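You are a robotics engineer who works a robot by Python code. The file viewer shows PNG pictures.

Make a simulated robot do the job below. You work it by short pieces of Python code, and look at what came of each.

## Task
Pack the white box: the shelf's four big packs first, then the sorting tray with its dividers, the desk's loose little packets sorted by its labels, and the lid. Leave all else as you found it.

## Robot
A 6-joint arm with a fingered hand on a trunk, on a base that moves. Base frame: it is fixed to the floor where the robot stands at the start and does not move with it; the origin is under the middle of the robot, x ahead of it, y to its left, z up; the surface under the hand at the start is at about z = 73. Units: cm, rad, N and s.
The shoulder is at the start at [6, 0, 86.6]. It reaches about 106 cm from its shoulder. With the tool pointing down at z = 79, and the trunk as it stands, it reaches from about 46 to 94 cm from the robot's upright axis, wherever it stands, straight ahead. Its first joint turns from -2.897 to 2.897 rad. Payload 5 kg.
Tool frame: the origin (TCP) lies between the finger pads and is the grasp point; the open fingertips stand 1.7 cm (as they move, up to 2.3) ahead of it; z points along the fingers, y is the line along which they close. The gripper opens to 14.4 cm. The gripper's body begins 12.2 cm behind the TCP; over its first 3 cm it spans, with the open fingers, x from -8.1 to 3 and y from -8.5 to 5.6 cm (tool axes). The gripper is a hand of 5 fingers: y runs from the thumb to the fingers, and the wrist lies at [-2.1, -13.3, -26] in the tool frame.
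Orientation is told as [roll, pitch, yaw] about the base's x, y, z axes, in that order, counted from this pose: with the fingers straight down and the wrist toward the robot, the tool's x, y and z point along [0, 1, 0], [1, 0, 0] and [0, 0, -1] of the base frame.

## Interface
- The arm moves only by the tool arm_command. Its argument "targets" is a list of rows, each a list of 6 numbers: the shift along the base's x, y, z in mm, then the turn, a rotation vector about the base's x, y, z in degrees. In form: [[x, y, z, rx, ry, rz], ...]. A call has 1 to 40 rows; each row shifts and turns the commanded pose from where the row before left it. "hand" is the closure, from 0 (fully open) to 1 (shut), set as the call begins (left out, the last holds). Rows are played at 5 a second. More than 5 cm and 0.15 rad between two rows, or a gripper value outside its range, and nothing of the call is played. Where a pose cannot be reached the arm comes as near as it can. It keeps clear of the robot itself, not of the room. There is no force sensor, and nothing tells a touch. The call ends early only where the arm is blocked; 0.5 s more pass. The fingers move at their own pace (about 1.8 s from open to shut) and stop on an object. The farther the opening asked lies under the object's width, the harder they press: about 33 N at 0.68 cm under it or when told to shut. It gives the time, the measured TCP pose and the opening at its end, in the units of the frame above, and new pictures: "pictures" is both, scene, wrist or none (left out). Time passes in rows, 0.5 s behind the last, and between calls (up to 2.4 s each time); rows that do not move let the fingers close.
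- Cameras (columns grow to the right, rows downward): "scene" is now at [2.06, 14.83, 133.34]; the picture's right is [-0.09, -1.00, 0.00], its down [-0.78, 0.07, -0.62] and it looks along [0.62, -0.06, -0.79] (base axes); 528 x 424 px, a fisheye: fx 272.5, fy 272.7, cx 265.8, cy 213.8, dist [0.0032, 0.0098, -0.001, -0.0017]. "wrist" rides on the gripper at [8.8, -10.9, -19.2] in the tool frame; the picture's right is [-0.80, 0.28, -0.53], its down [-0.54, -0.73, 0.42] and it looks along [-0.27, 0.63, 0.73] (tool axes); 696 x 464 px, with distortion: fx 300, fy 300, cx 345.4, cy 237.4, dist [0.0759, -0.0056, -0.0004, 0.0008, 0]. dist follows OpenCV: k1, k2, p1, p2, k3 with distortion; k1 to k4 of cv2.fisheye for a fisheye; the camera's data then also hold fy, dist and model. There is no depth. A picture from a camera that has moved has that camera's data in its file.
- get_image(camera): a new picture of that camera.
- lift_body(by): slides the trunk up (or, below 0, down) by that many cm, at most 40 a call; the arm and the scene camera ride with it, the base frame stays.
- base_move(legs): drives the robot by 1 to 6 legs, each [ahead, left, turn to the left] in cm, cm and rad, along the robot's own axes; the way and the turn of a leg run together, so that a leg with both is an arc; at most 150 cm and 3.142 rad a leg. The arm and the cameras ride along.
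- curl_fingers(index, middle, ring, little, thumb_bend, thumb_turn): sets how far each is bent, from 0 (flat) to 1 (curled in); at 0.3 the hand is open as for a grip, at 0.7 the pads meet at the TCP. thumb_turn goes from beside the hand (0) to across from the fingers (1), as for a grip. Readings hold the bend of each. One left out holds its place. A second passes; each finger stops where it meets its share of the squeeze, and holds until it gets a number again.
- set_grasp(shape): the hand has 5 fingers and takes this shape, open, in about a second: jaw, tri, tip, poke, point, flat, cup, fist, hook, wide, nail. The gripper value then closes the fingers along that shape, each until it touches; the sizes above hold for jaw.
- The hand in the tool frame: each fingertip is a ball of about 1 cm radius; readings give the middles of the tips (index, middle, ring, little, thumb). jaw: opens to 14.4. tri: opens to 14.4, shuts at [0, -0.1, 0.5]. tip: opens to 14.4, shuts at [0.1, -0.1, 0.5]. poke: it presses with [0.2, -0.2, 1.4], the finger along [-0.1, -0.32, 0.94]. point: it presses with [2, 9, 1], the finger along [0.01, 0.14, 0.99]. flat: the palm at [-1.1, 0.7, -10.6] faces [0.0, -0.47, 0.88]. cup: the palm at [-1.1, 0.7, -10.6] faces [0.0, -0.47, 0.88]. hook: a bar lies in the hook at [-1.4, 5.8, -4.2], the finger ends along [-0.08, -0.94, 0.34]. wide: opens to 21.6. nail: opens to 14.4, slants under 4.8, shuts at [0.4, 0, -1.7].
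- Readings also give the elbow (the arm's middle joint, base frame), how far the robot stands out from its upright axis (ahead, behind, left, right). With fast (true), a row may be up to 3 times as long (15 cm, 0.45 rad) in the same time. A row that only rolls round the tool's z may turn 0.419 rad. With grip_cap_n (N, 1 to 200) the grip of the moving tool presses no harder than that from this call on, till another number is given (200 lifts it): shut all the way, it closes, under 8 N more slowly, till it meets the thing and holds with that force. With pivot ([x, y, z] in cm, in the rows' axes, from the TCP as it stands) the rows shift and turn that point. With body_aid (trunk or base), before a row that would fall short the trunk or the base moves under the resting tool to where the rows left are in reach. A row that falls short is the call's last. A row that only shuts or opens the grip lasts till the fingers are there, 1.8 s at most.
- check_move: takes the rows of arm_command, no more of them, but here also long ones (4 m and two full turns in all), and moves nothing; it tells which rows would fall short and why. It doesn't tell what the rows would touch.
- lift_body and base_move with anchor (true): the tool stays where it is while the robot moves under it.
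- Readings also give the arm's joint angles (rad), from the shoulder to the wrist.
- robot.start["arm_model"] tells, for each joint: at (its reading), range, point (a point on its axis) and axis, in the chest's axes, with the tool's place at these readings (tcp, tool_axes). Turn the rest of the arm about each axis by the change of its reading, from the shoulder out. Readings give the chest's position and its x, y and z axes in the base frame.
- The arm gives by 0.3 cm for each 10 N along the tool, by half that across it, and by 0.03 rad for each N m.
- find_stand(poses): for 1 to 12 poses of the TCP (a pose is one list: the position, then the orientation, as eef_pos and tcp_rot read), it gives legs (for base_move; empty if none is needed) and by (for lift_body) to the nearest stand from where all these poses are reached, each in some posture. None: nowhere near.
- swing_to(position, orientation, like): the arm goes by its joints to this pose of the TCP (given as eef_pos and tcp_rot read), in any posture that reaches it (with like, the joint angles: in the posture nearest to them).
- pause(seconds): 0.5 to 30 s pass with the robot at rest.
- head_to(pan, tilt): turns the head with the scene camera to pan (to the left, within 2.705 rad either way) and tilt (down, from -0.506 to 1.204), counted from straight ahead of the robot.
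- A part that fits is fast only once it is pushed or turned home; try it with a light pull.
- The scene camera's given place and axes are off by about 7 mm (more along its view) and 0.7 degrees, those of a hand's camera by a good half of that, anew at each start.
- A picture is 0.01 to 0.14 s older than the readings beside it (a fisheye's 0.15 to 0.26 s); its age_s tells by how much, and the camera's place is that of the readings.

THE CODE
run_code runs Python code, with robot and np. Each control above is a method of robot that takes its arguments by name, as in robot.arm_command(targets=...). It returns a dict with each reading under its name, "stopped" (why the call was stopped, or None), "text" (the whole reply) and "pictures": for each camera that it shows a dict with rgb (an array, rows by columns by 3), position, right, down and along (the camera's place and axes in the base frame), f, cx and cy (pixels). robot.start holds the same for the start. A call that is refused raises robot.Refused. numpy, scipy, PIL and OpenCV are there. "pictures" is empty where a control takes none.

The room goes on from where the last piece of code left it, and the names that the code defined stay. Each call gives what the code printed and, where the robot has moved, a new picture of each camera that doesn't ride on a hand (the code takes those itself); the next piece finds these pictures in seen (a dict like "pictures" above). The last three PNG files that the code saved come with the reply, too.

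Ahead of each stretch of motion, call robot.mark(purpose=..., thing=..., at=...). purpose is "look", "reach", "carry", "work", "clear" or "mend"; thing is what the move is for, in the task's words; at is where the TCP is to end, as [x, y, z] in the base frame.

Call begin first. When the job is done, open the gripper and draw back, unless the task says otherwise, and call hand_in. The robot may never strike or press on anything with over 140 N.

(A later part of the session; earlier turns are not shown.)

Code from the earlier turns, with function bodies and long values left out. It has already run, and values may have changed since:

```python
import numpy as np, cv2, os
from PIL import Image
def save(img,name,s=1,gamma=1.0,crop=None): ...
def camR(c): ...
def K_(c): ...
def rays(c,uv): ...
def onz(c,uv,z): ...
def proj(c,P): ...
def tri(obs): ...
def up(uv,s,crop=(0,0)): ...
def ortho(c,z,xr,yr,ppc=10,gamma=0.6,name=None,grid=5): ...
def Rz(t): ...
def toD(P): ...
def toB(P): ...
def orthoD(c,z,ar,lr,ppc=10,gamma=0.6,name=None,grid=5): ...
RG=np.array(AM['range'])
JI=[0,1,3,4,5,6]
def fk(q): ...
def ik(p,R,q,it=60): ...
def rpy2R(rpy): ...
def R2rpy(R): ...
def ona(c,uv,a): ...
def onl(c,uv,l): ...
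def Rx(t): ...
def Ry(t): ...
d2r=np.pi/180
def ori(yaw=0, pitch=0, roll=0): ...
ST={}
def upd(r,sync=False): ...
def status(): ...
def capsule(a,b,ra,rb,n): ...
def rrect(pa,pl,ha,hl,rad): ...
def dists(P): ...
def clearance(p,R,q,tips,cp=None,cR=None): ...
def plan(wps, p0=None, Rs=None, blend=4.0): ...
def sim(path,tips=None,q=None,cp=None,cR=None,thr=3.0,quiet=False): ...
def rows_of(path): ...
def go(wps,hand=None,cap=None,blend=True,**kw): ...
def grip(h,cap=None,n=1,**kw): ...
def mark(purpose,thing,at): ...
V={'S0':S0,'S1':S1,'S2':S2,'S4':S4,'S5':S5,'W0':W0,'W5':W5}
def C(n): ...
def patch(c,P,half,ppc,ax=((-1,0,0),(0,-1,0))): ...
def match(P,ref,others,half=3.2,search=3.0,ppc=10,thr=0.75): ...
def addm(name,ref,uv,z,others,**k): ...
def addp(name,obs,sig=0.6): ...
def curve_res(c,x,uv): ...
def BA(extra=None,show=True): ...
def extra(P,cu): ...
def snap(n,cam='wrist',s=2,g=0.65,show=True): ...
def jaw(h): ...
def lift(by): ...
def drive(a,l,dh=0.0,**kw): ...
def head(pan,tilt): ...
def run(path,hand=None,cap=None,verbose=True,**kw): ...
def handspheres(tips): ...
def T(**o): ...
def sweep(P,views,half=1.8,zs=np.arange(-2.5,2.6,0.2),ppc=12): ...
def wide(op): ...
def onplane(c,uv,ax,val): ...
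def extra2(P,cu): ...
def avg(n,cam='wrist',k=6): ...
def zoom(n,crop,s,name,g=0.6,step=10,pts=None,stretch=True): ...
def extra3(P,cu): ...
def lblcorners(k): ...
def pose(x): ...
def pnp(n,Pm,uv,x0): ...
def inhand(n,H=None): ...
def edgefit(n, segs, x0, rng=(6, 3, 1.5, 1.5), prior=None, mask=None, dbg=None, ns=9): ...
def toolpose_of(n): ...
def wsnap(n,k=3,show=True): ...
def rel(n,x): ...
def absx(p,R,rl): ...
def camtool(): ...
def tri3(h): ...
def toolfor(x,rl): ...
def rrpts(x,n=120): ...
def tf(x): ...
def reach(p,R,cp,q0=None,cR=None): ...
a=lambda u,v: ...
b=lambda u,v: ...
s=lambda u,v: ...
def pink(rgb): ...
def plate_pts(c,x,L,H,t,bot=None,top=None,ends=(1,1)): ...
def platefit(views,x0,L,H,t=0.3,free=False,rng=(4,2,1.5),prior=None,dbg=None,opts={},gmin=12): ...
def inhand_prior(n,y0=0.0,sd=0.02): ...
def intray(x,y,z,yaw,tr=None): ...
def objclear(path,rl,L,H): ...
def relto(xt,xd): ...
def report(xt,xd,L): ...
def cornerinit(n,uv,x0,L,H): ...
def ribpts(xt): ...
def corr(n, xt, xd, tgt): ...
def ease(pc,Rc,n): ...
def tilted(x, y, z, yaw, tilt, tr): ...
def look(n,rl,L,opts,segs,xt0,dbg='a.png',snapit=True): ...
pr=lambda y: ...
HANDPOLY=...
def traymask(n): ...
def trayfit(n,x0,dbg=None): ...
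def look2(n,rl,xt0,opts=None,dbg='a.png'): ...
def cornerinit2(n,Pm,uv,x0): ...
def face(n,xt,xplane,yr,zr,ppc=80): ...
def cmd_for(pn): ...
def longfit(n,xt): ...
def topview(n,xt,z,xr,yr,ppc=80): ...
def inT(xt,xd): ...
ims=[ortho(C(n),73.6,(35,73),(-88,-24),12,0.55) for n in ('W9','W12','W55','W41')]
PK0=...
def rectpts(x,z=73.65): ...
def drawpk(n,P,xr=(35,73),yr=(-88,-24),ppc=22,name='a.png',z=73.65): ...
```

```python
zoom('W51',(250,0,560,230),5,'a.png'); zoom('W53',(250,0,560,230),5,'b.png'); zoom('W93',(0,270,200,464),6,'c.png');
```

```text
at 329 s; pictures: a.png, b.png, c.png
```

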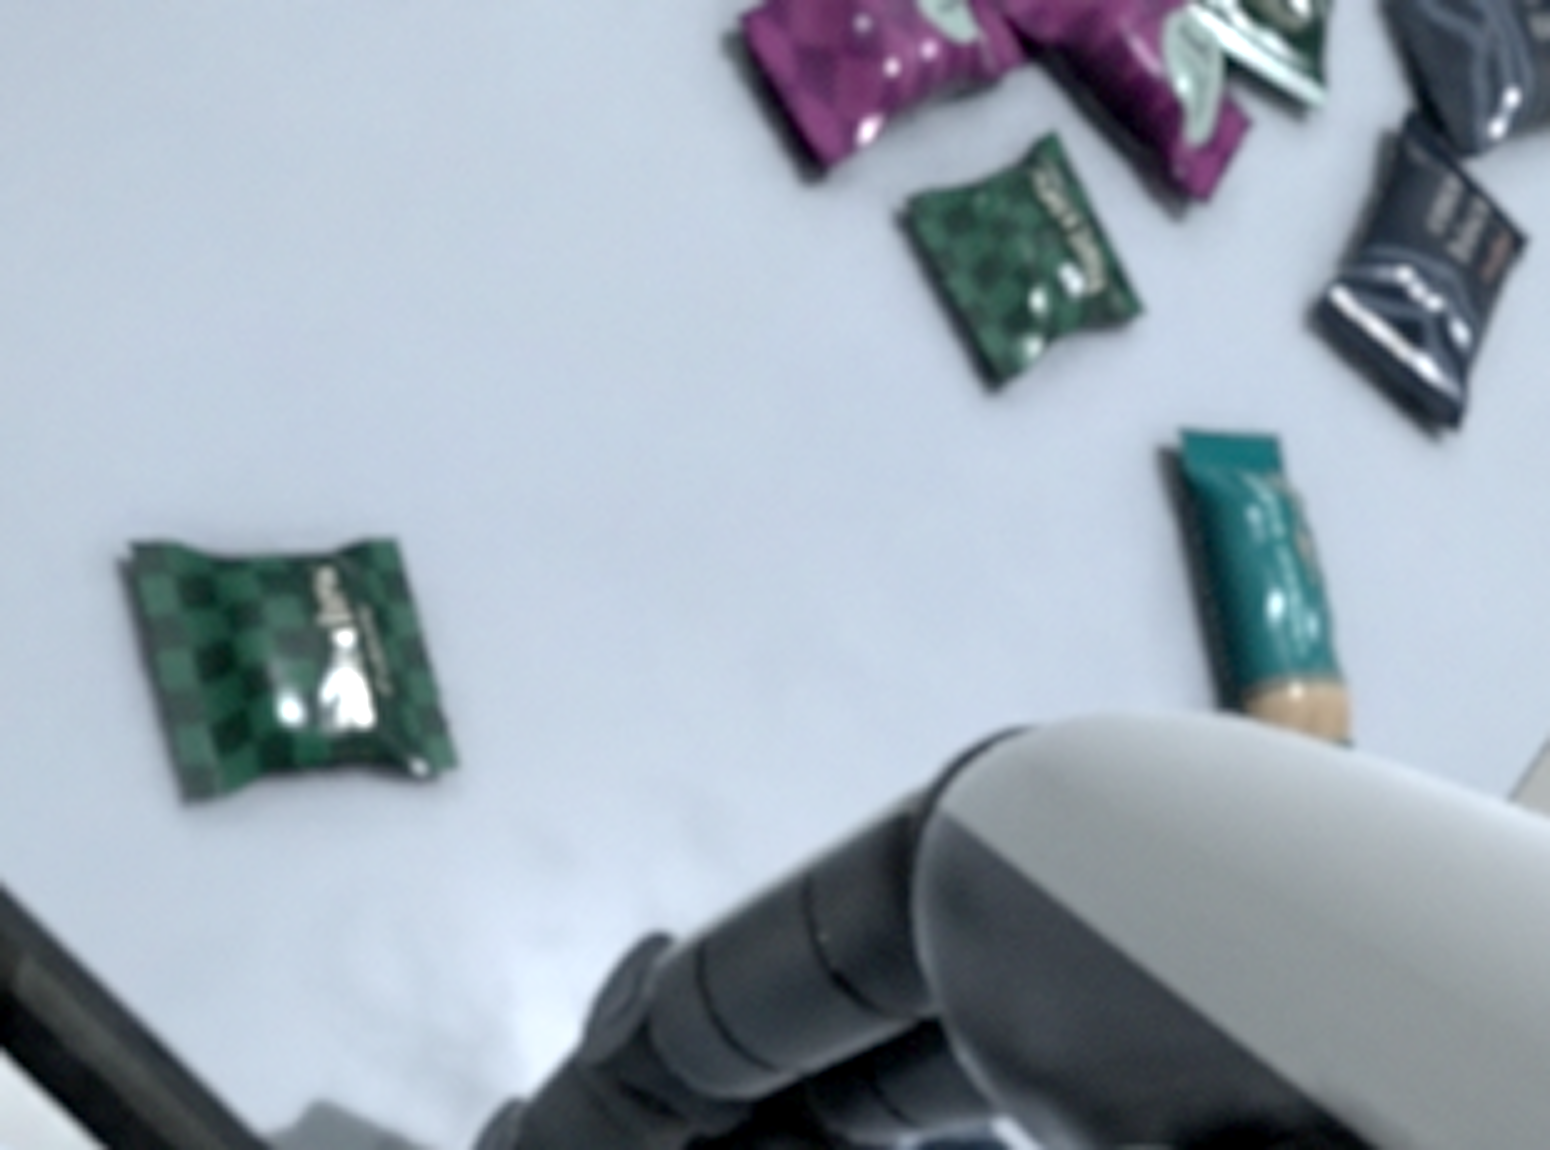

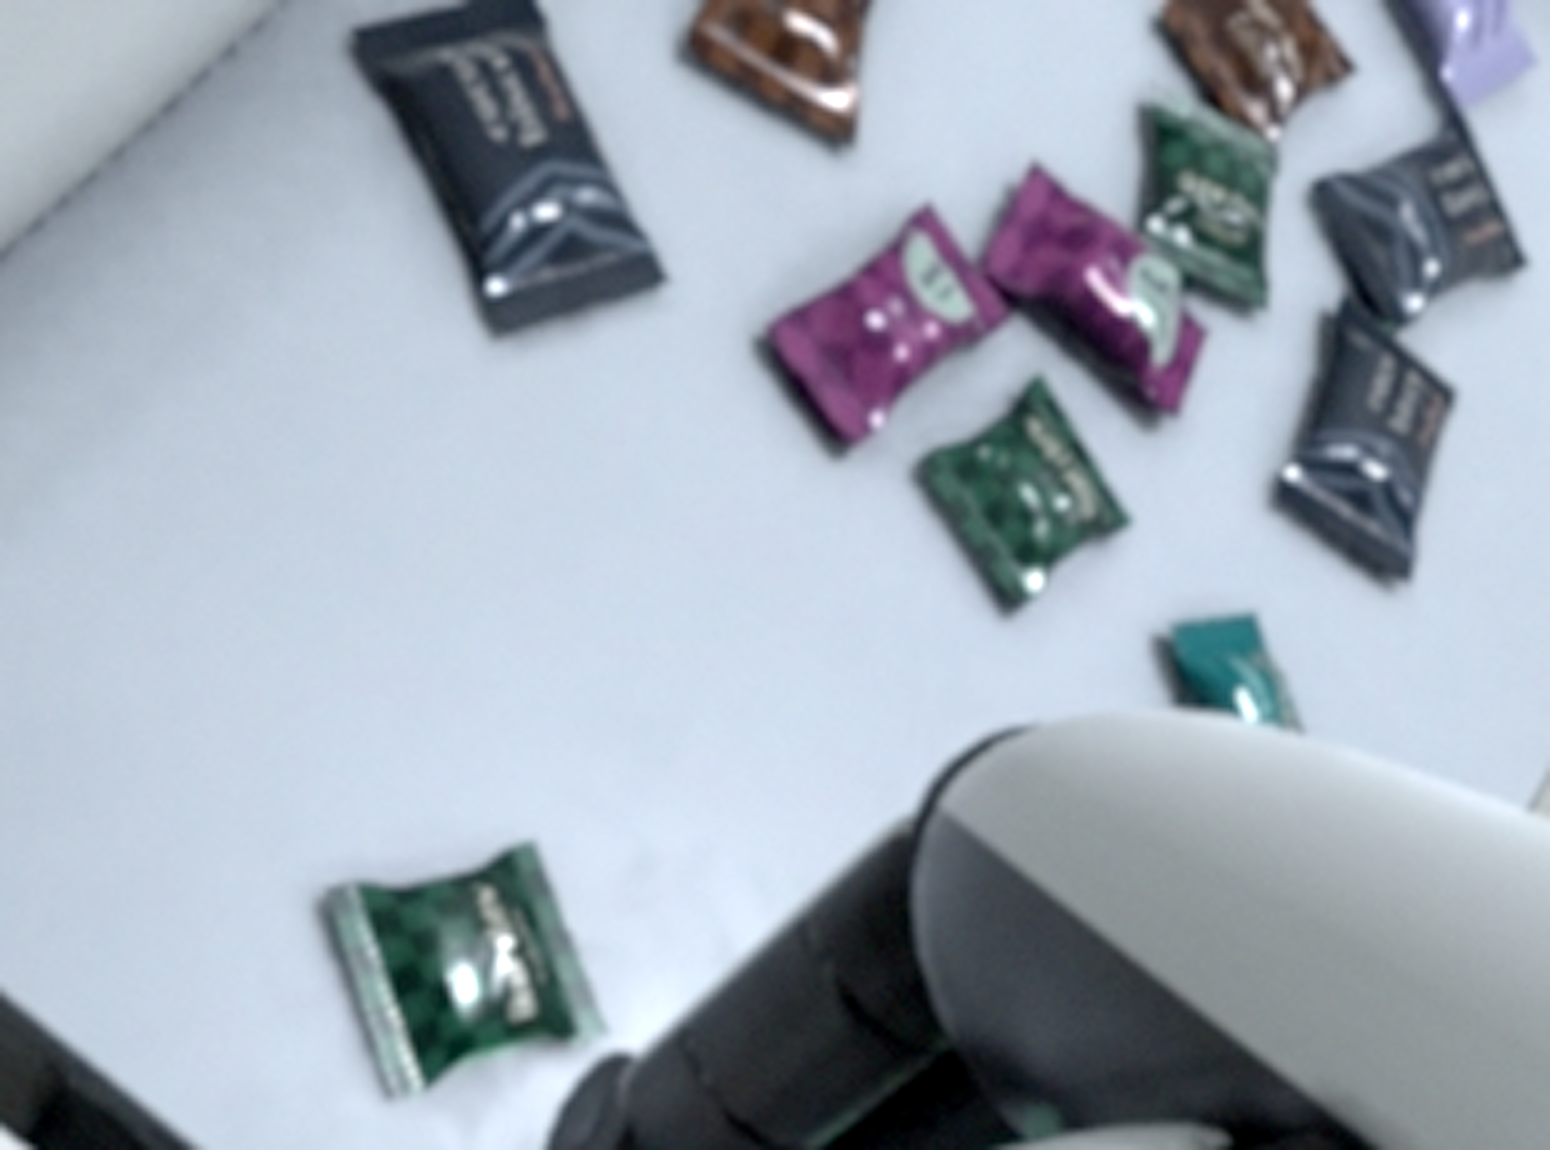

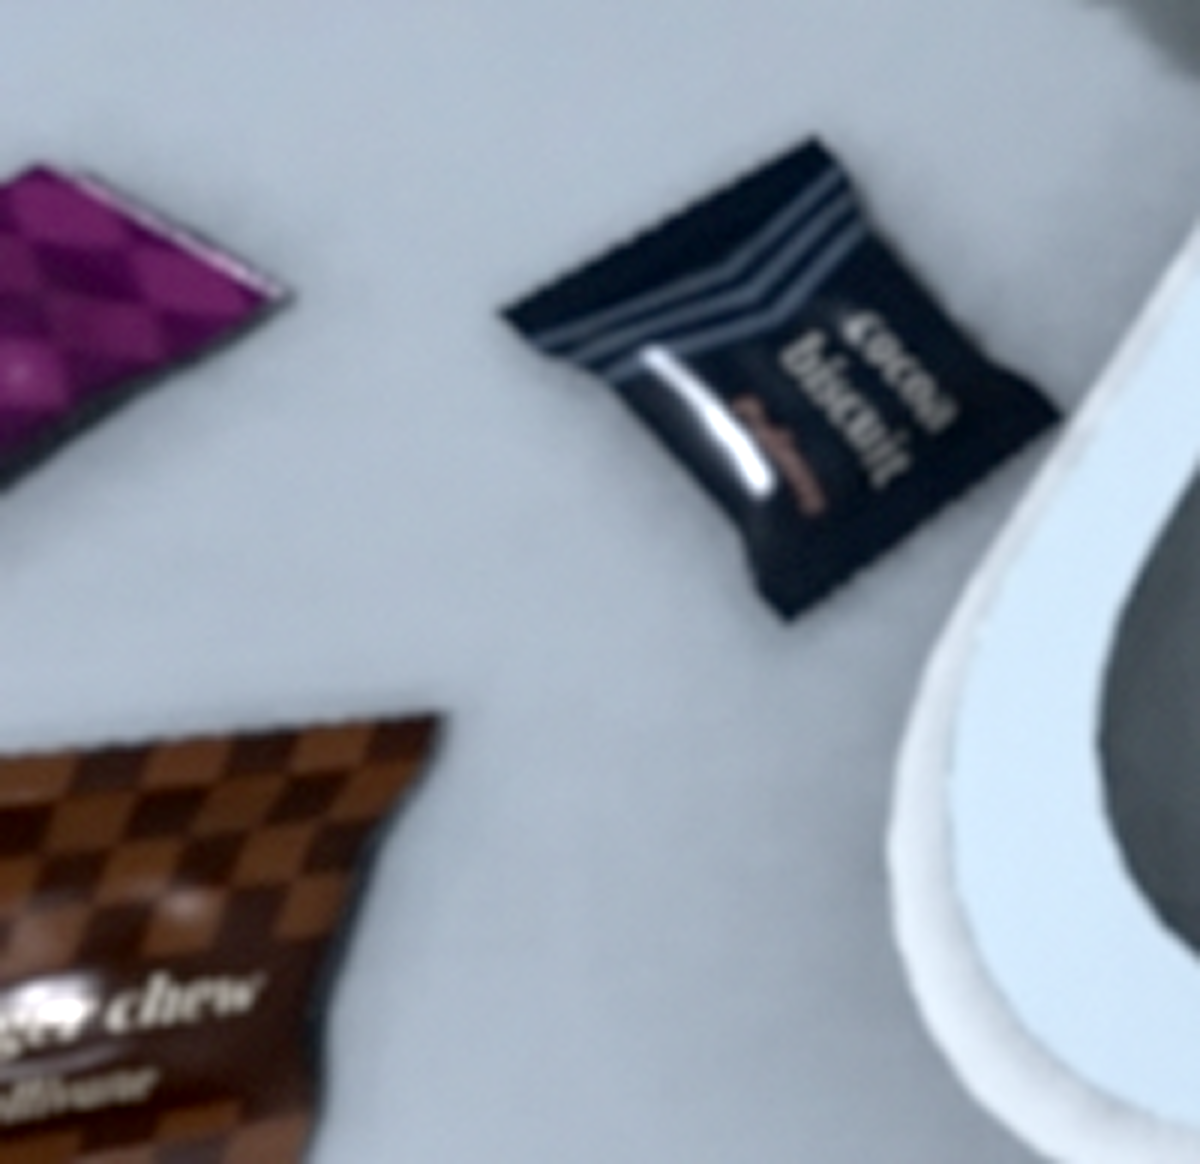

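```python
PK={k:np.array(v,float) for k,v in PK0.items()}
YAW={'lime1':-40,'cocoa1':68,'coconut2':54,'cocoa2':68,'ginger1':12,'coconut1':3,'ginger2':-80,'toffee1':-8,'toffee2':-85,'lime2':-10,'lime3':28,'ginger3':-7,'milk':79,'cocoa3':12,'cocoa4':-20}
CELL={'milk':(5.1,8.7),'cocoa':(5.1,-1.42),'ginger':(5.1,-10.1),'coconut':(-5.1,8.7),'toffee':(-5.1,-1.42),'lime':(-5.1,-10.1)}
def kind(k): return k.rstrip('0123456789')
for cz in (101.5,92,86):
    cp=np.array([6.2,-48,cz]); print('chest',cz)
    q0,e=reach([78,-40,97],ori(0,8),cp)
    for k,x in PK.items():
        cell=intray(*CELL[kind(k)],3.8,0)[:3]; R1=ori(0,8); q1,e=reach(cell,R1,cp,q0)
        path=plan([(cell+[0,0,6],None,3),((64,cell[1]*0.7+x[1]*0.3,96),None,4.5),((x[0],x[1],82),ori(YAW[k]),4.5),((x[0],x[1],74.6),None,2)],p0=cell,Rs=R1)
        Q=[q1]; em=e
        for p,R in path:
            q,e=ik(ST['cR'].T@(p-cp),ST['cR'].T@R,Q[-1]); Q.append(q); em=max(em,e)
        Q=np.array(Q); print('  %-9s err %.2f min|q6| %.2f maxdq %.2f margin %.2f minq4 %.2f'%(k,em,np.abs(Q[:,5]).min(),np.abs(np.diff(Q,axis=0)).max(),np.minimum(Q-RG[:,0],RG[:,1]-Q)[:,JI].min(),Q[:,3].min()),Q[-1][JI])
```

```text
chest 101.5
  lime1     err 0.00 min|q6| 0.18 maxdq 0.51 margin 0.25 minq4 1.93 [-0.97  0.37  2.2  -1.29  0.87  2.02]
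  cocoa1    err 0.00 min|q6| 0.26 maxdq 0.53 margin -0.05 minq4 1.56 [-0.41  0.1   2.62  1.28  0.65 -2.56]
  cocoa2    err 0.00 min|q6| 0.28 maxdq 0.61 margin 0.31 minq4 1.56 [-0.1   0.57  1.86  0.68  0.96 -2.33]
  ginger1   err 0.00 min|q6| 0.31 maxdq 0.35 margin 0.30 minq4 1.57 [-0.01  0.35  2.23  1.59  0.33 -2.16]
  coconut1  err 0.00 min|q6| 0.24 maxdq 0.44 margin 0.28 minq4 1.84 [ 0.17  0.4   2.15  1.46  0.35 -2.06]
  ginger2   err 0.00 min|q6| 0.25 maxdq 0.50 margin 0.35 minq4 1.57 [ 0.06  0.61  1.79 -1.22  0.76  1.66]
  toffee1   err 0.00 min|q6| 0.06 maxdq 0.90 margin -0.06 minq4 1.93 [-0.23  0.18  2.5  -2.92  0.22  2.89]
  toffee2   err 0.00 min|q6| 0.21 maxdq 0.36 margin 0.20 minq4 1.92 [-0.43  0.3   2.31 -1.21  0.97  2.14]
  lime2     err 0.00 min|q6| 0.10 maxdq 0.78 margin -0.10 minq4 1.94 [-0.26  0.06  2.66 -2.85  0.28  2.83]
  lime3     err 0.00 min|q6| 0.18 maxdq 0.43 margin 0.19 minq4 1.93 [ 0.33  0.26  2.37  1.12  0.69 -2.43]
  ginger3   err 0.00 min|q6| 0.31 maxdq 0.21 margin 0.13 minq4 1.57 [ 0.31  0.23  2.43  1.84  0.35 -2.42]
  milk      err 0.00 min|q6| 0.29 maxdq 0.72 margin 0.09 minq4 1.47 [ 0.51  0.66  1.71  0.13  1.46 -2.91]
  coconut2  err 0.00 min|q6| 0.27 maxdq 0.79 margin -0.08 minq4 1.84 [ 0.17  0.07  2.65  0.99  0.8  -2.67]
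  cocoa3    err 0.00 min|q6| 0.29 maxdq 0.41 margin -0.12 minq4 1.55 [ 0.4   0.05  2.68  1.47  0.57 -2.56]
  cocoa4    err 0.00 min|q6| 0.22 maxdq 0.37 margin -0.08 minq4 1.56 [ 0.38  0.08  2.64  2.29  0.32 -2.73]
chest 92
  lime1     err 0.00 min|q6| 0.44 maxdq 0.37 margin 0.39 minq4 1.80 [-0.97  0.16  2.18 -1.15  1.03  1.71]
  cocoa1    err 0.00 min|q6| 0.55 maxdq 0.31 margin -0.02 minq4 1.42 [-0.41 -0.21  2.58  0.79  0.79 -2.04]
  cocoa2    err 0.00 min|q6| 0.55 maxdq 0.38 margin 0.46 minq4 1.42 [-0.1   0.4   1.84  0.52  1.11 -2.19]
  ginger1   err 0.00 min|q6| 0.41 maxdq 0.23 margin 0.36 minq4 1.43 [-0.01  0.14  2.2   0.85  0.41 -1.43]
  coconut1  err 0.00 min|q6| 0.44 maxdq 0.23 margin 0.42 minq4 1.71 [ 0.17  0.2   2.13  0.82  0.44 -1.43]
  ginger2   err 0.00 min|q6| 0.53 maxdq 0.28 margin 0.50 minq4 1.43 [ 0.06  0.45  1.76 -1.08  0.89  1.39]
  toffee1   err 0.00 min|q6| 0.15 maxdq 0.12 margin 0.10 minq4 1.79 [-0.23 -0.09  2.47 -0.45  0.15  0.44]
  toffee2   err 0.00 min|q6| 0.45 maxdq 0.27 margin 0.29 minq4 1.79 [-0.43  0.08  2.28 -1.12  1.17  1.83]
  lime2     err 0.00 min|q6| 0.18 maxdq 0.13 margin -0.06 minq4 1.80 [-0.26 -0.26  2.62 -0.62  0.18  0.63]
  lime3     err 0.00 min|q6| 0.44 maxdq 0.33 margin 0.22 minq4 1.80 [ 0.33  0.03  2.34  0.76  0.82 -2.07]
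  ginger3   err 0.00 min|q6| 0.38 maxdq 0.15 margin 0.17 minq4 1.43 [ 0.31 -0.02  2.4   0.93  0.38 -1.48]
  milk      err 0.00 min|q6| 0.58 maxdq 0.47 margin 0.11 minq4 1.33 [ 0.51  0.5   1.68  0.03  1.66 -2.89]
  coconut2  err 0.00 min|q6| 0.55 maxdq 0.45 margin -0.05 minq4 1.71 [ 0.17 -0.24  2.61  0.61  1.02 -2.3 ]
  cocoa3    err 0.00 min|q6| 0.55 maxdq 0.25 margin -0.08 minq4 1.42 [ 0.4  -0.28  2.64  0.84  0.69 -1.9 ]
  cocoa4    err 0.00 min|q6| 0.28 maxdq 0.15 margin -0.04 minq4 1.42 [ 0.38 -0.24  2.61  0.85  0.28 -1.23]
chest 86
  lime1     err 0.00 min|q6| 0.60 maxdq 0.33 margin 0.44 minq4 1.68 [-0.97  0.06  2.12 -1.1   1.15  1.53]
  cocoa1    err 0.00 min|q6| 0.71 maxdq 0.26 margin 0.05 minq4 1.29 [-0.41 -0.34  2.51  0.57  0.94 -1.85]
  cocoa2    err 0.00 min|q6| 0.71 maxdq 0.31 margin 0.59 minq4 1.29 [-0.1   0.32  1.79  0.42  1.22 -2.12]
  ginger1   err 0.00 min|q6| 0.53 maxdq 0.19 margin 0.41 minq4 1.31 [-0.01  0.04  2.15  0.55  0.53 -1.17]
  coconut1  err 0.00 min|q6| 0.56 maxdq 0.19 margin 0.49 minq4 1.59 [ 0.18  0.1   2.08  0.55  0.56 -1.21]
  ginger2   err 0.00 min|q6| 0.70 maxdq 0.23 margin 0.62 minq4 1.30 [ 0.06  0.37  1.71 -1.03  1.    1.24]
  toffee1   err 0.00 min|q6| 0.35 maxdq 0.12 margin 0.16 minq4 1.67 [-0.23 -0.21  2.41 -0.26  0.35  0.14]
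  toffee2   err 0.00 min|q6| 0.61 maxdq 0.23 margin 0.34 minq4 1.67 [-0.43 -0.03  2.23 -1.1   1.31  1.65]
  lime2     err 0.00 min|q6| 0.40 maxdq 0.12 margin 0.01 minq4 1.68 [-0.26 -0.4   2.55 -0.35  0.4   0.24]
  lime3     err 0.00 min|q6| 0.60 maxdq 0.31 margin 0.28 minq4 1.68 [ 0.33 -0.09  2.29  0.59  0.95 -1.91]
  ginger3   err 0.00 min|q6| 0.52 maxdq 0.15 margin 0.22 minq4 1.30 [ 0.31 -0.14  2.34  0.56  0.52 -1.17]
  milk      err 0.00 min|q6| 0.76 maxdq 0.42 margin 0.10 minq4 1.20 [ 0.51  0.43  1.64 -0.04  1.8  -2.89]
  coconut2  err 0.00 min|q6| 0.70 maxdq 0.38 margin 0.02 minq4 1.59 [ 0.17 -0.38  2.54  0.45  1.19 -2.17]
  cocoa3    err 0.00 min|q6| 0.71 maxdq 0.22 margin -0.01 minq4 1.29 [ 0.4  -0.42  2.57  0.58  0.84 -1.67]
  cocoa4    err 0.00 min|q6| 0.46 maxdq 0.15 margin 0.03 minq4 1.29 [ 0.38 -0.37  2.54  0.39  0.46 -0.85]
at 329 s; pictures: none, as the robot has not moved
```

```python
p0=ST['pc'].copy(); x=PK['coconut2']
path=plan([(p0+[0,0,0.3],None,0.25),(p0+[-0.5,0,6.5],None,3.0),((64,-47,100),ori(78),4.5),((x[0]+3.5,x[1],100.5),ori(54),4.5)])
sim(path,tips=tri3(0.86))
mark('clear','short divider',path[4][0])
run(path[:5],hand=0.85,verbose=False)
wsnap('W99',show=False); zoom('W99',(120,150,520,464),3,'a.png');
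mark('reach','coconut wafer packet',(x[0],x[1],74.6))
run(path[5:],verbose=False)
drive(ST['cp'][0]-3.5,ST['cp'][1])
lift(-15.5)
r=robot.set_grasp(shape='tip'); upd(r); status()
wsnap('W100')
```

```text
rows 13 ikerr 0.00 qend [ 0.11 -0.41  2.29  0.29  1.4  -1.99] margin [2.73 1.06 0.27 2.56 1.06 0.6 ] maxdq 0.20 min|q6| 1.39
   close: []
t 334.4 stopped None | cmd [ 42.08 -49.74 100.56] meas-cmd [ 0.09 -0.03 -0.09] fk-cmd [-0.09  0.03  0.09] rot err deg [ 0.01 -0.02 -0.04]
  open 1.96 tri bend [0.64, 0.64, 0.95, 0.96, 0.65, 1.0] tips [[1.21, 2.01, 0.57], [-1.13, 2.11, 0.62], [-3.54, -0.97, -7.82], [-5.15, -1.2, -8.77], [0.08, -2.24, 0.47]]
  q [0.12, -0.4, 0.0, 2.286, 0.283, 1.407, -1.995] chest [  2.6  -48.04 101.57] head 0.001
t 336.8 stopped None | cmd [ 41.99 -49.75  85.08] meas-cmd [ 0.03 -0.01 -0.15] fk-cmd [-0.03  0.01  0.15] rot err deg [ 0.05 -0.01 -0.07]
  open 1.96 tri bend [0.64, 0.64, 0.95, 0.96, 0.65, 1.0] tips [[1.21, 2.01, 0.57], [-1.13, 2.11, 0.62], [-3.54, -0.97, -7.82], [-5.15, -1.2, -8.77], [0.08, -2.24, 0.47]]
  q [0.12, -0.398, 0.0, 2.288, 0.284, 1.403, -1.997] chest [  2.55 -48.03  86.29] head 0.001
t 337.7 stopped None | cmd [ 41.99 -49.75  85.08] meas-cmd [ 0.03  0.   -0.17] fk-cmd [-0.04  0.03  0.08] rot err deg [ 0.05 -0.01 -0.07]
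  open 13.27 tip bend [0.31, 0.91, 0.95, 0.96, 0.25, 0.98] tips [[0.22, 8.08, 0.38], [-1.32, -0.73, -6.14], [-3.54, -0.97, -7.82], [-5.15, -1.2, -8.77], [0.08, -8.23, 0.33]]
  q [0.12, -0.398, 0.0, 2.29, 0.286, 1.401, -1.997] chest [  2.55 -48.03  86.29] head 0.001
at 338 s; pictures: scene, a.png, W100.png
```

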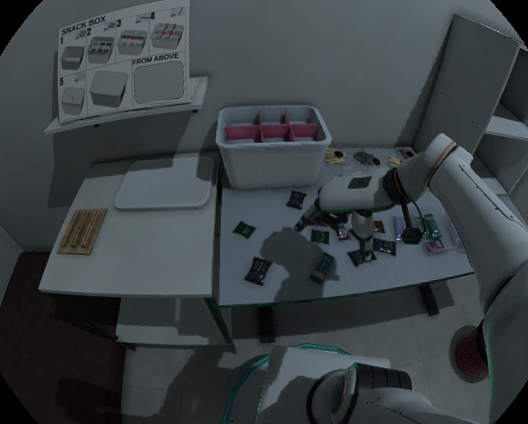

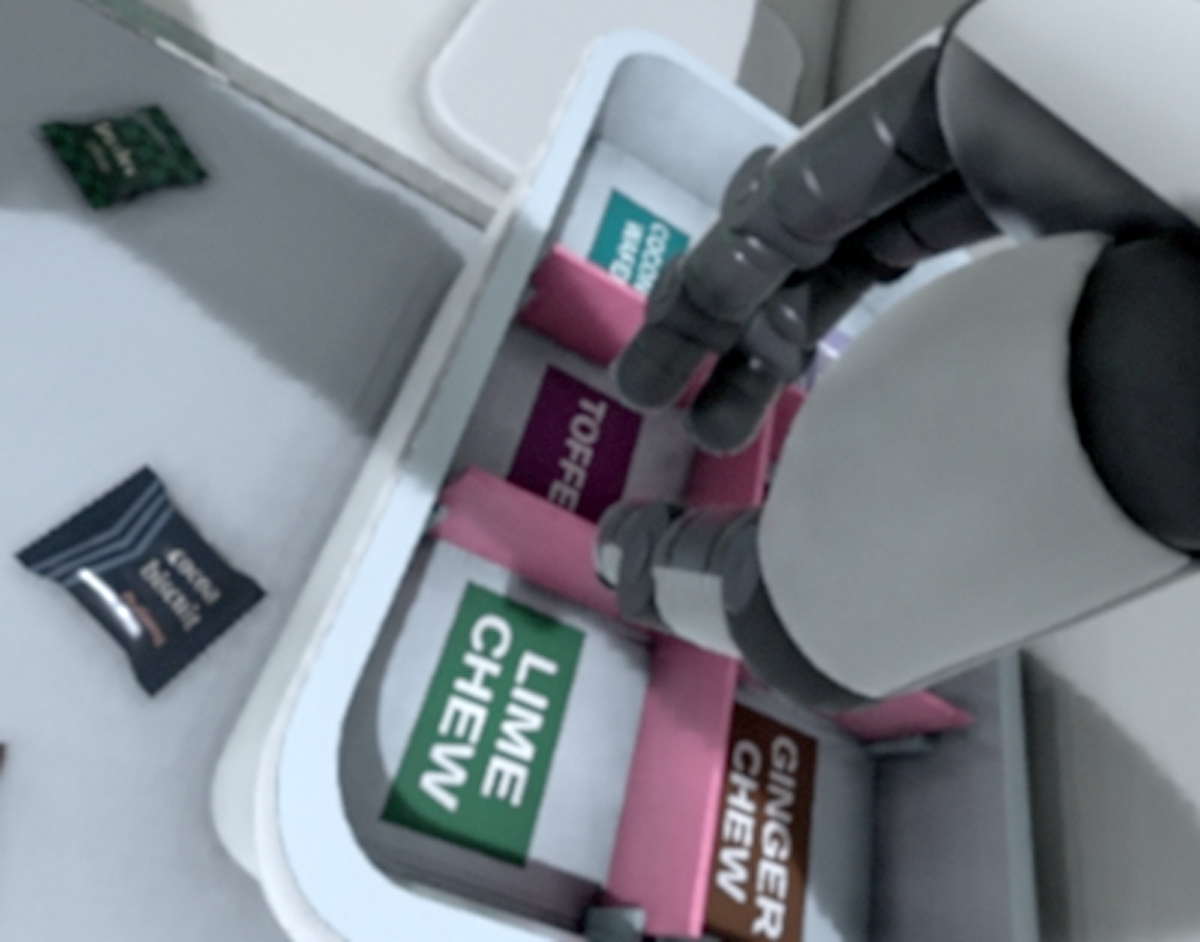

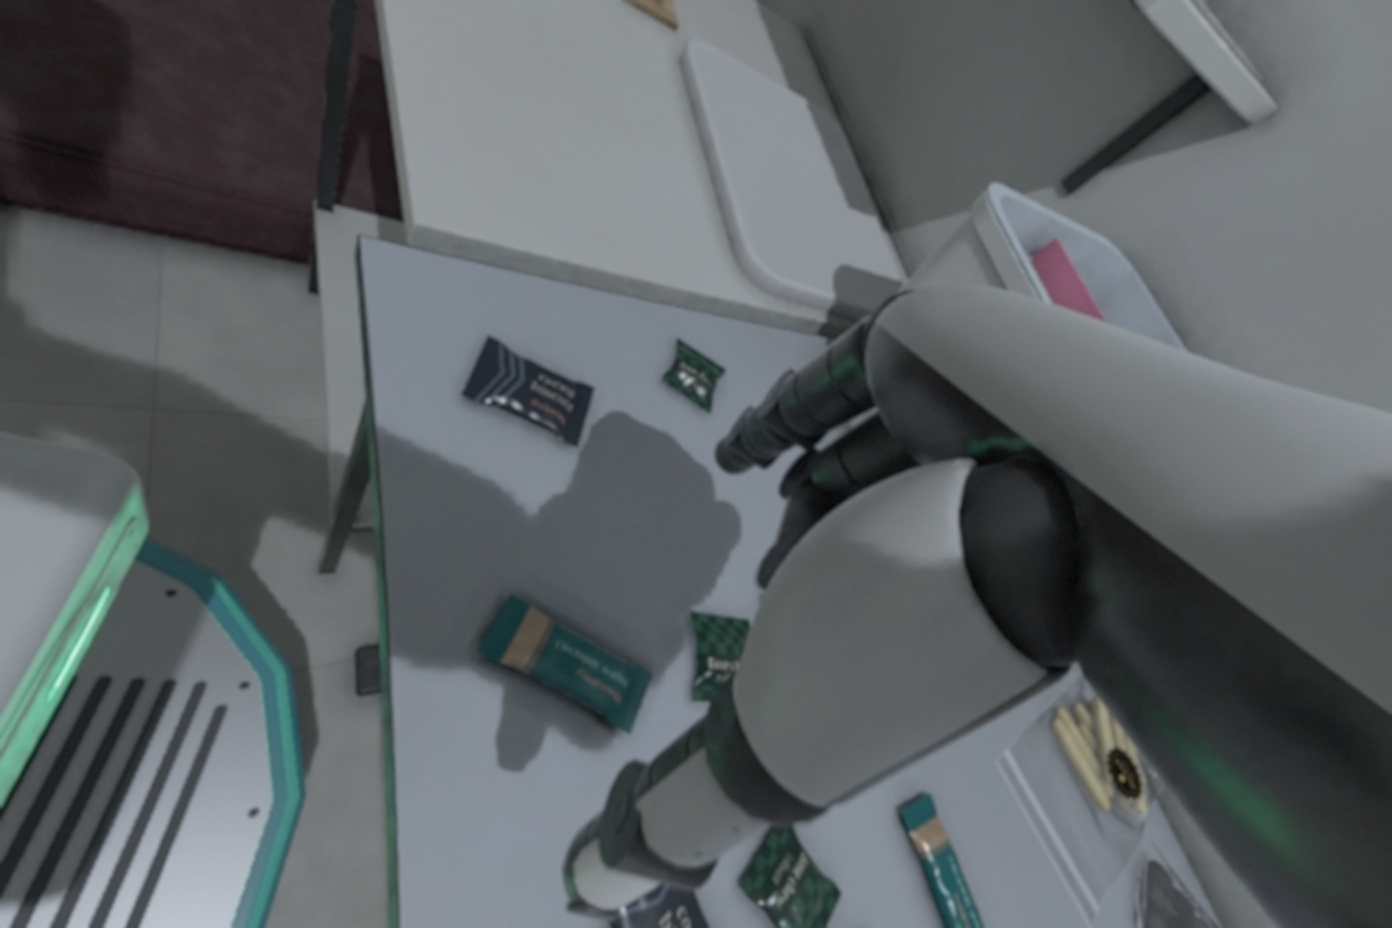

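```python
drawpk('W100',PK,xr=(34,70),yr=(-72,-24),ppc=28,name='a.png',z=73.7)
snap('S100','scene',show=False); drawpk('S100',PK,name='b.png',z=73.7)
```

```text
at 340 s; pictures: a.png, b.png
```

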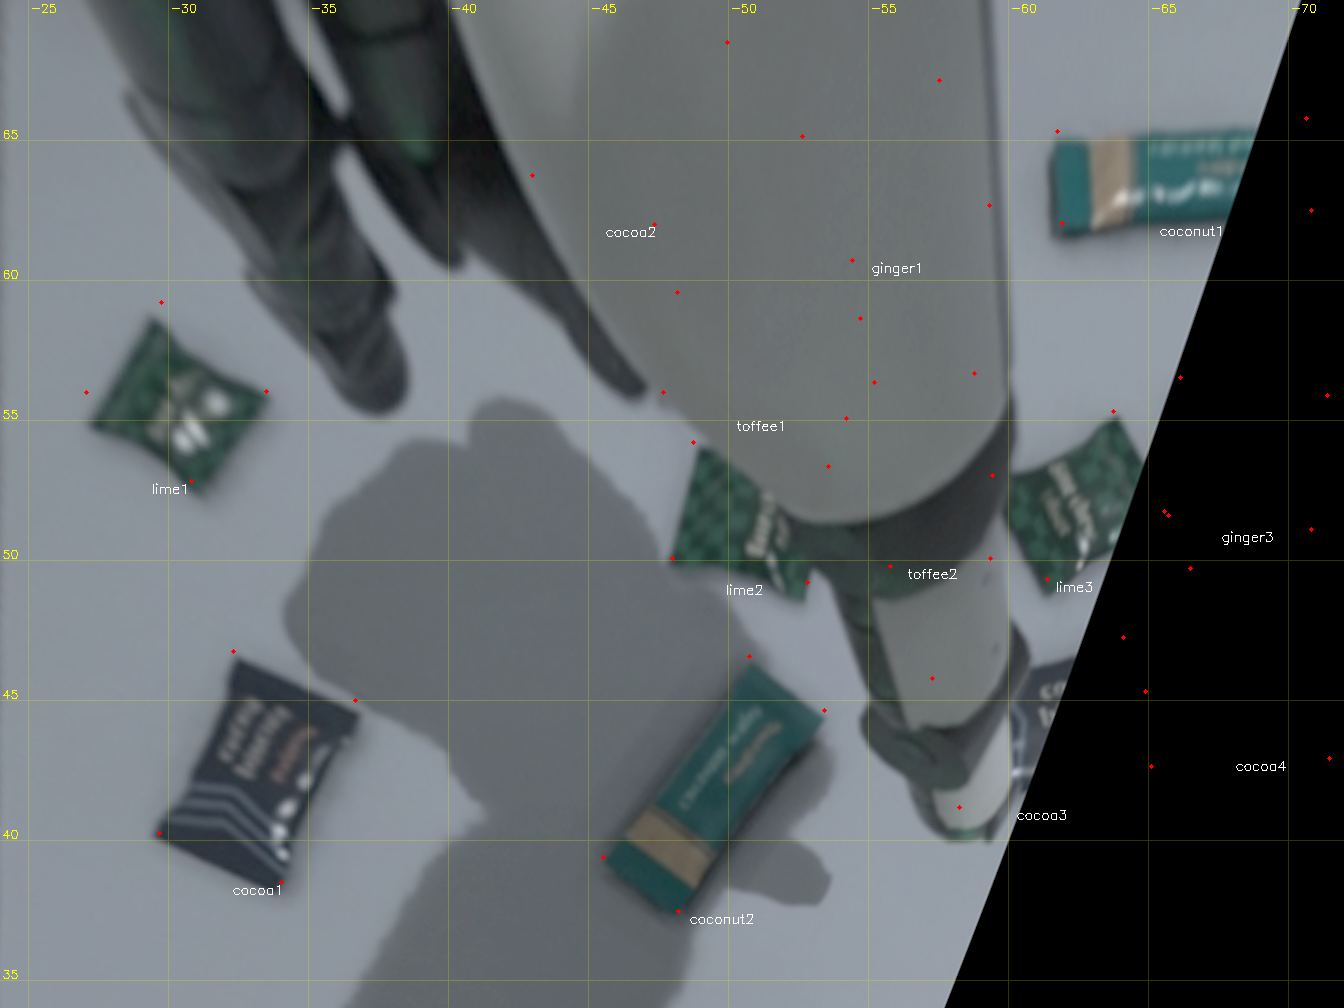

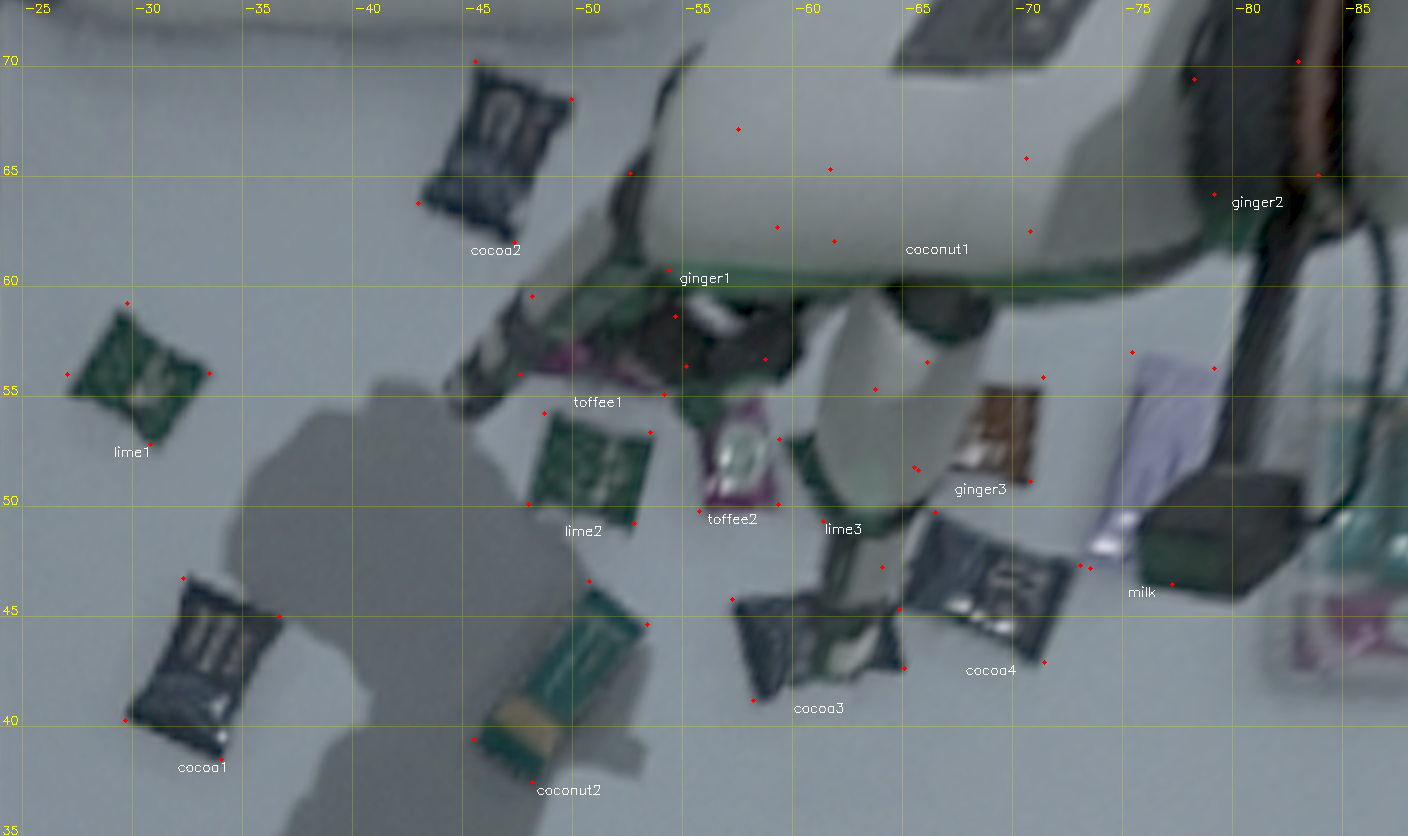

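```python
for k in PK: PK[k][0]-=0.18
PK['lime1'][:3]=(55.6,-30.4,56); YAW['lime1']=-34
def hv(op): return 1-op/14.4
def tip2(op): return np.array([[0.2,op/2+0.95,0.5],[-1.3,-0.75,-6.5],[-3.54,-0.97,-7.82],[-5.15,-1.2,-8.77],[0.05,-op/2-1.05,0.4]])
x=PK['coconut2']; G=np.array([x[0],x[1],74.65])
path=plan([(G+[0,0,3],ori(54),1.4),(G,None,1.1)]); sim(path,tips=tip2(4.5))
mark('reach','coconut wafer packet',G)
run(path,hand=hv(4.6),cap=6)
wsnap('W101',show=False); zoom('W101',(230,200,450,400),6,'a.png');
snap('S101','scene',show=False); zoom('S101',(280,200,380,300),10,'b.png');
```

```text
rows 10 ikerr 0.00 qend [ 0.12 -0.27  2.47  0.49  1.12 -2.13] margin [2.74 1.07 0.1  2.37 1.46 0.87] maxdq 0.04 min|q6| 1.12
   close: [((0.1, 9), ('desk', 'tip0')), ((0.2, 9), ('desk', 'tip4')), ((1.2, 9), ('desk', 'f0')), ((1.7, 9), ('desk', 'th'))]
t 342.9 stopped None | cmd [ 41.82 -49.5   74.65] meas-cmd [ 0.02 -0.02  0.15] fk-cmd [-0.07  0.04  0.2 ] rot err deg [ 0.03  0.05 -0.1 ]
  open 4.61 tip bend [0.58, 0.93, 0.95, 0.96, 0.57, 1.0] tips [[0.06, 3.09, 0.56], [-1.28, -0.64, -6.65], [-3.54, -0.97, -7.82], [-5.1, -1.25, -8.84], [-0.01, -3.51, 0.41]]
  q [0.115, -0.278, 0.0, 2.466, 0.49, 1.127, -2.128] chest [  2.53 -48.04  86.3 ] head 0.001
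at 343 s; pictures: scene, a.png, b.png
```

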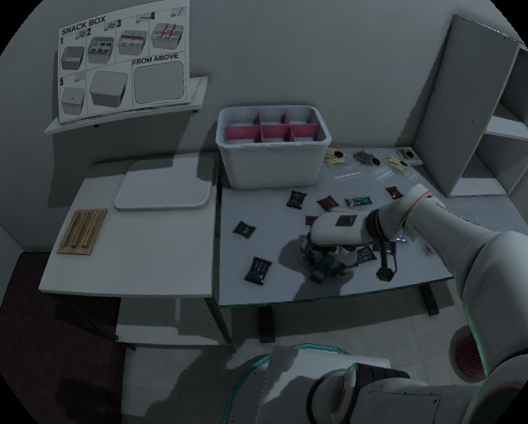

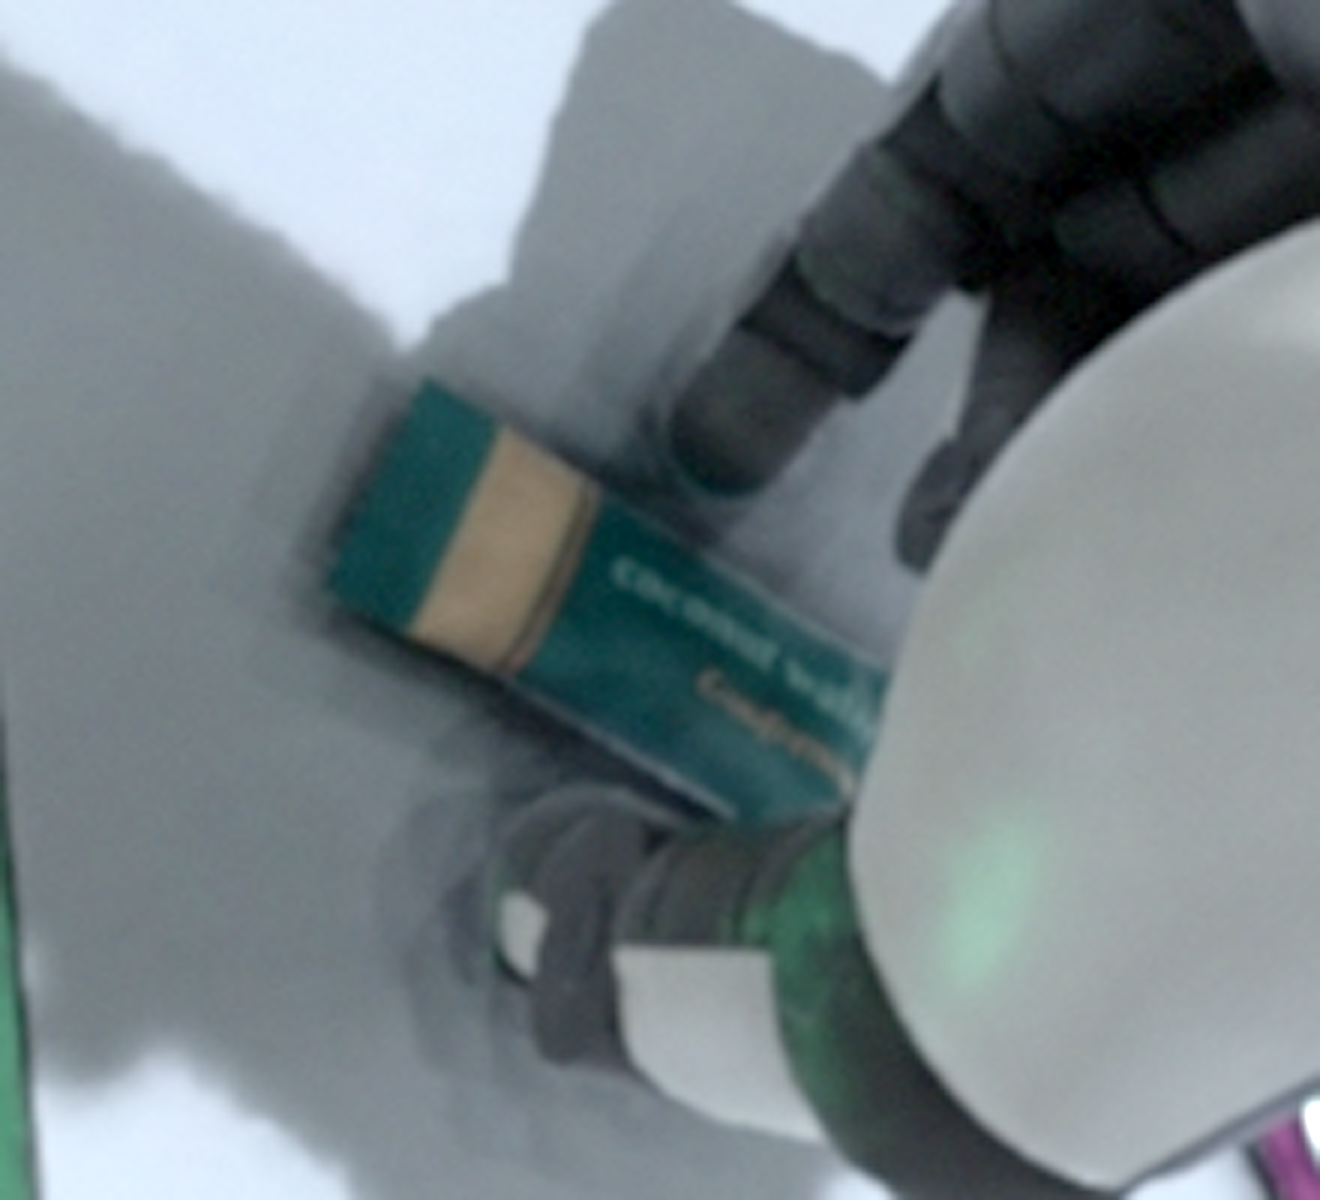

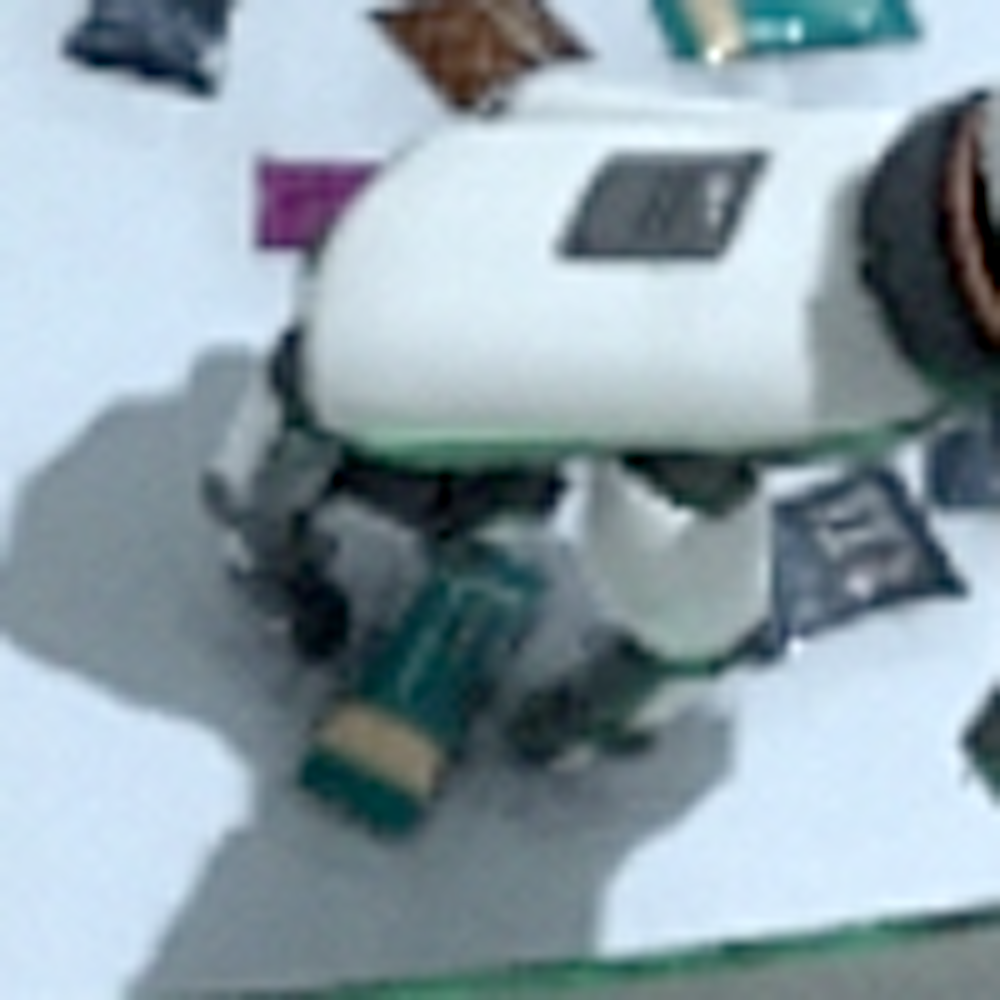

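```python
G2=G+[0,0,-0.15]
run([(G2,ST['Rc'])]*5,hand=1.0,cap=6)
mark('carry','coconut wafer packet',intray(-5.1,8.7,3,0)[:3])
run(plan([(G2+[0,0,2],None,0.8),(G2+[1,0.5,7],None,2.5)]))
wsnap('W102',show=False); zoom('W102',(230,200,450,400),6,'a.png');
snap('S102','scene',show=False); zoom('S102',(280,190,380,290),10,'b.png');
```

```text
t 344.4 stopped None | cmd [ 41.82 -49.5   74.5 ] meas-cmd [0.19 0.26 0.36] fk-cmd [0.15 0.11 0.45] rot err deg [ 0.18 -0.34  0.02]
  open 1.18 tip bend [0.64, 0.93, 0.95, 0.96, 0.67, 1.0] tips [[0.08, 1.82, 0.6], [-1.28, -0.64, -6.65], [-3.54, -0.97, -7.82], [-5.1, -1.25, -8.84], [-0.03, -1.83, 0.5]]
  q [0.117, -0.276, 0.0, 2.464, 0.499, 1.129, -2.136] chest [  2.54 -48.02  86.29] head 0.001
t 347.0 stopped None | cmd [ 42.82 -49.    81.5 ] meas-cmd [ 0.11  0.12 -0.07] fk-cmd [-0.07  0.06 -0.05] rot err deg [-0.09  0.07  0.02]
  open 0.02 tip bend [0.7, 1.0, 1.0, 1.0, 0.7, 1.0] tips [[0.17, 0.52, 0.6], [-1.17, -0.36, -8.4], [-3.62, -0.72, -9.33], [-5.17, -0.84, -9.94], [-0.02, -0.98, 0.39]]
  q [0.086, -0.349, 0.0, 2.346, 0.361, 1.278, -1.998] chest [  2.56 -48.04  86.29] head 0.001
at 347 s; pictures: scene, a.png, b.png
```

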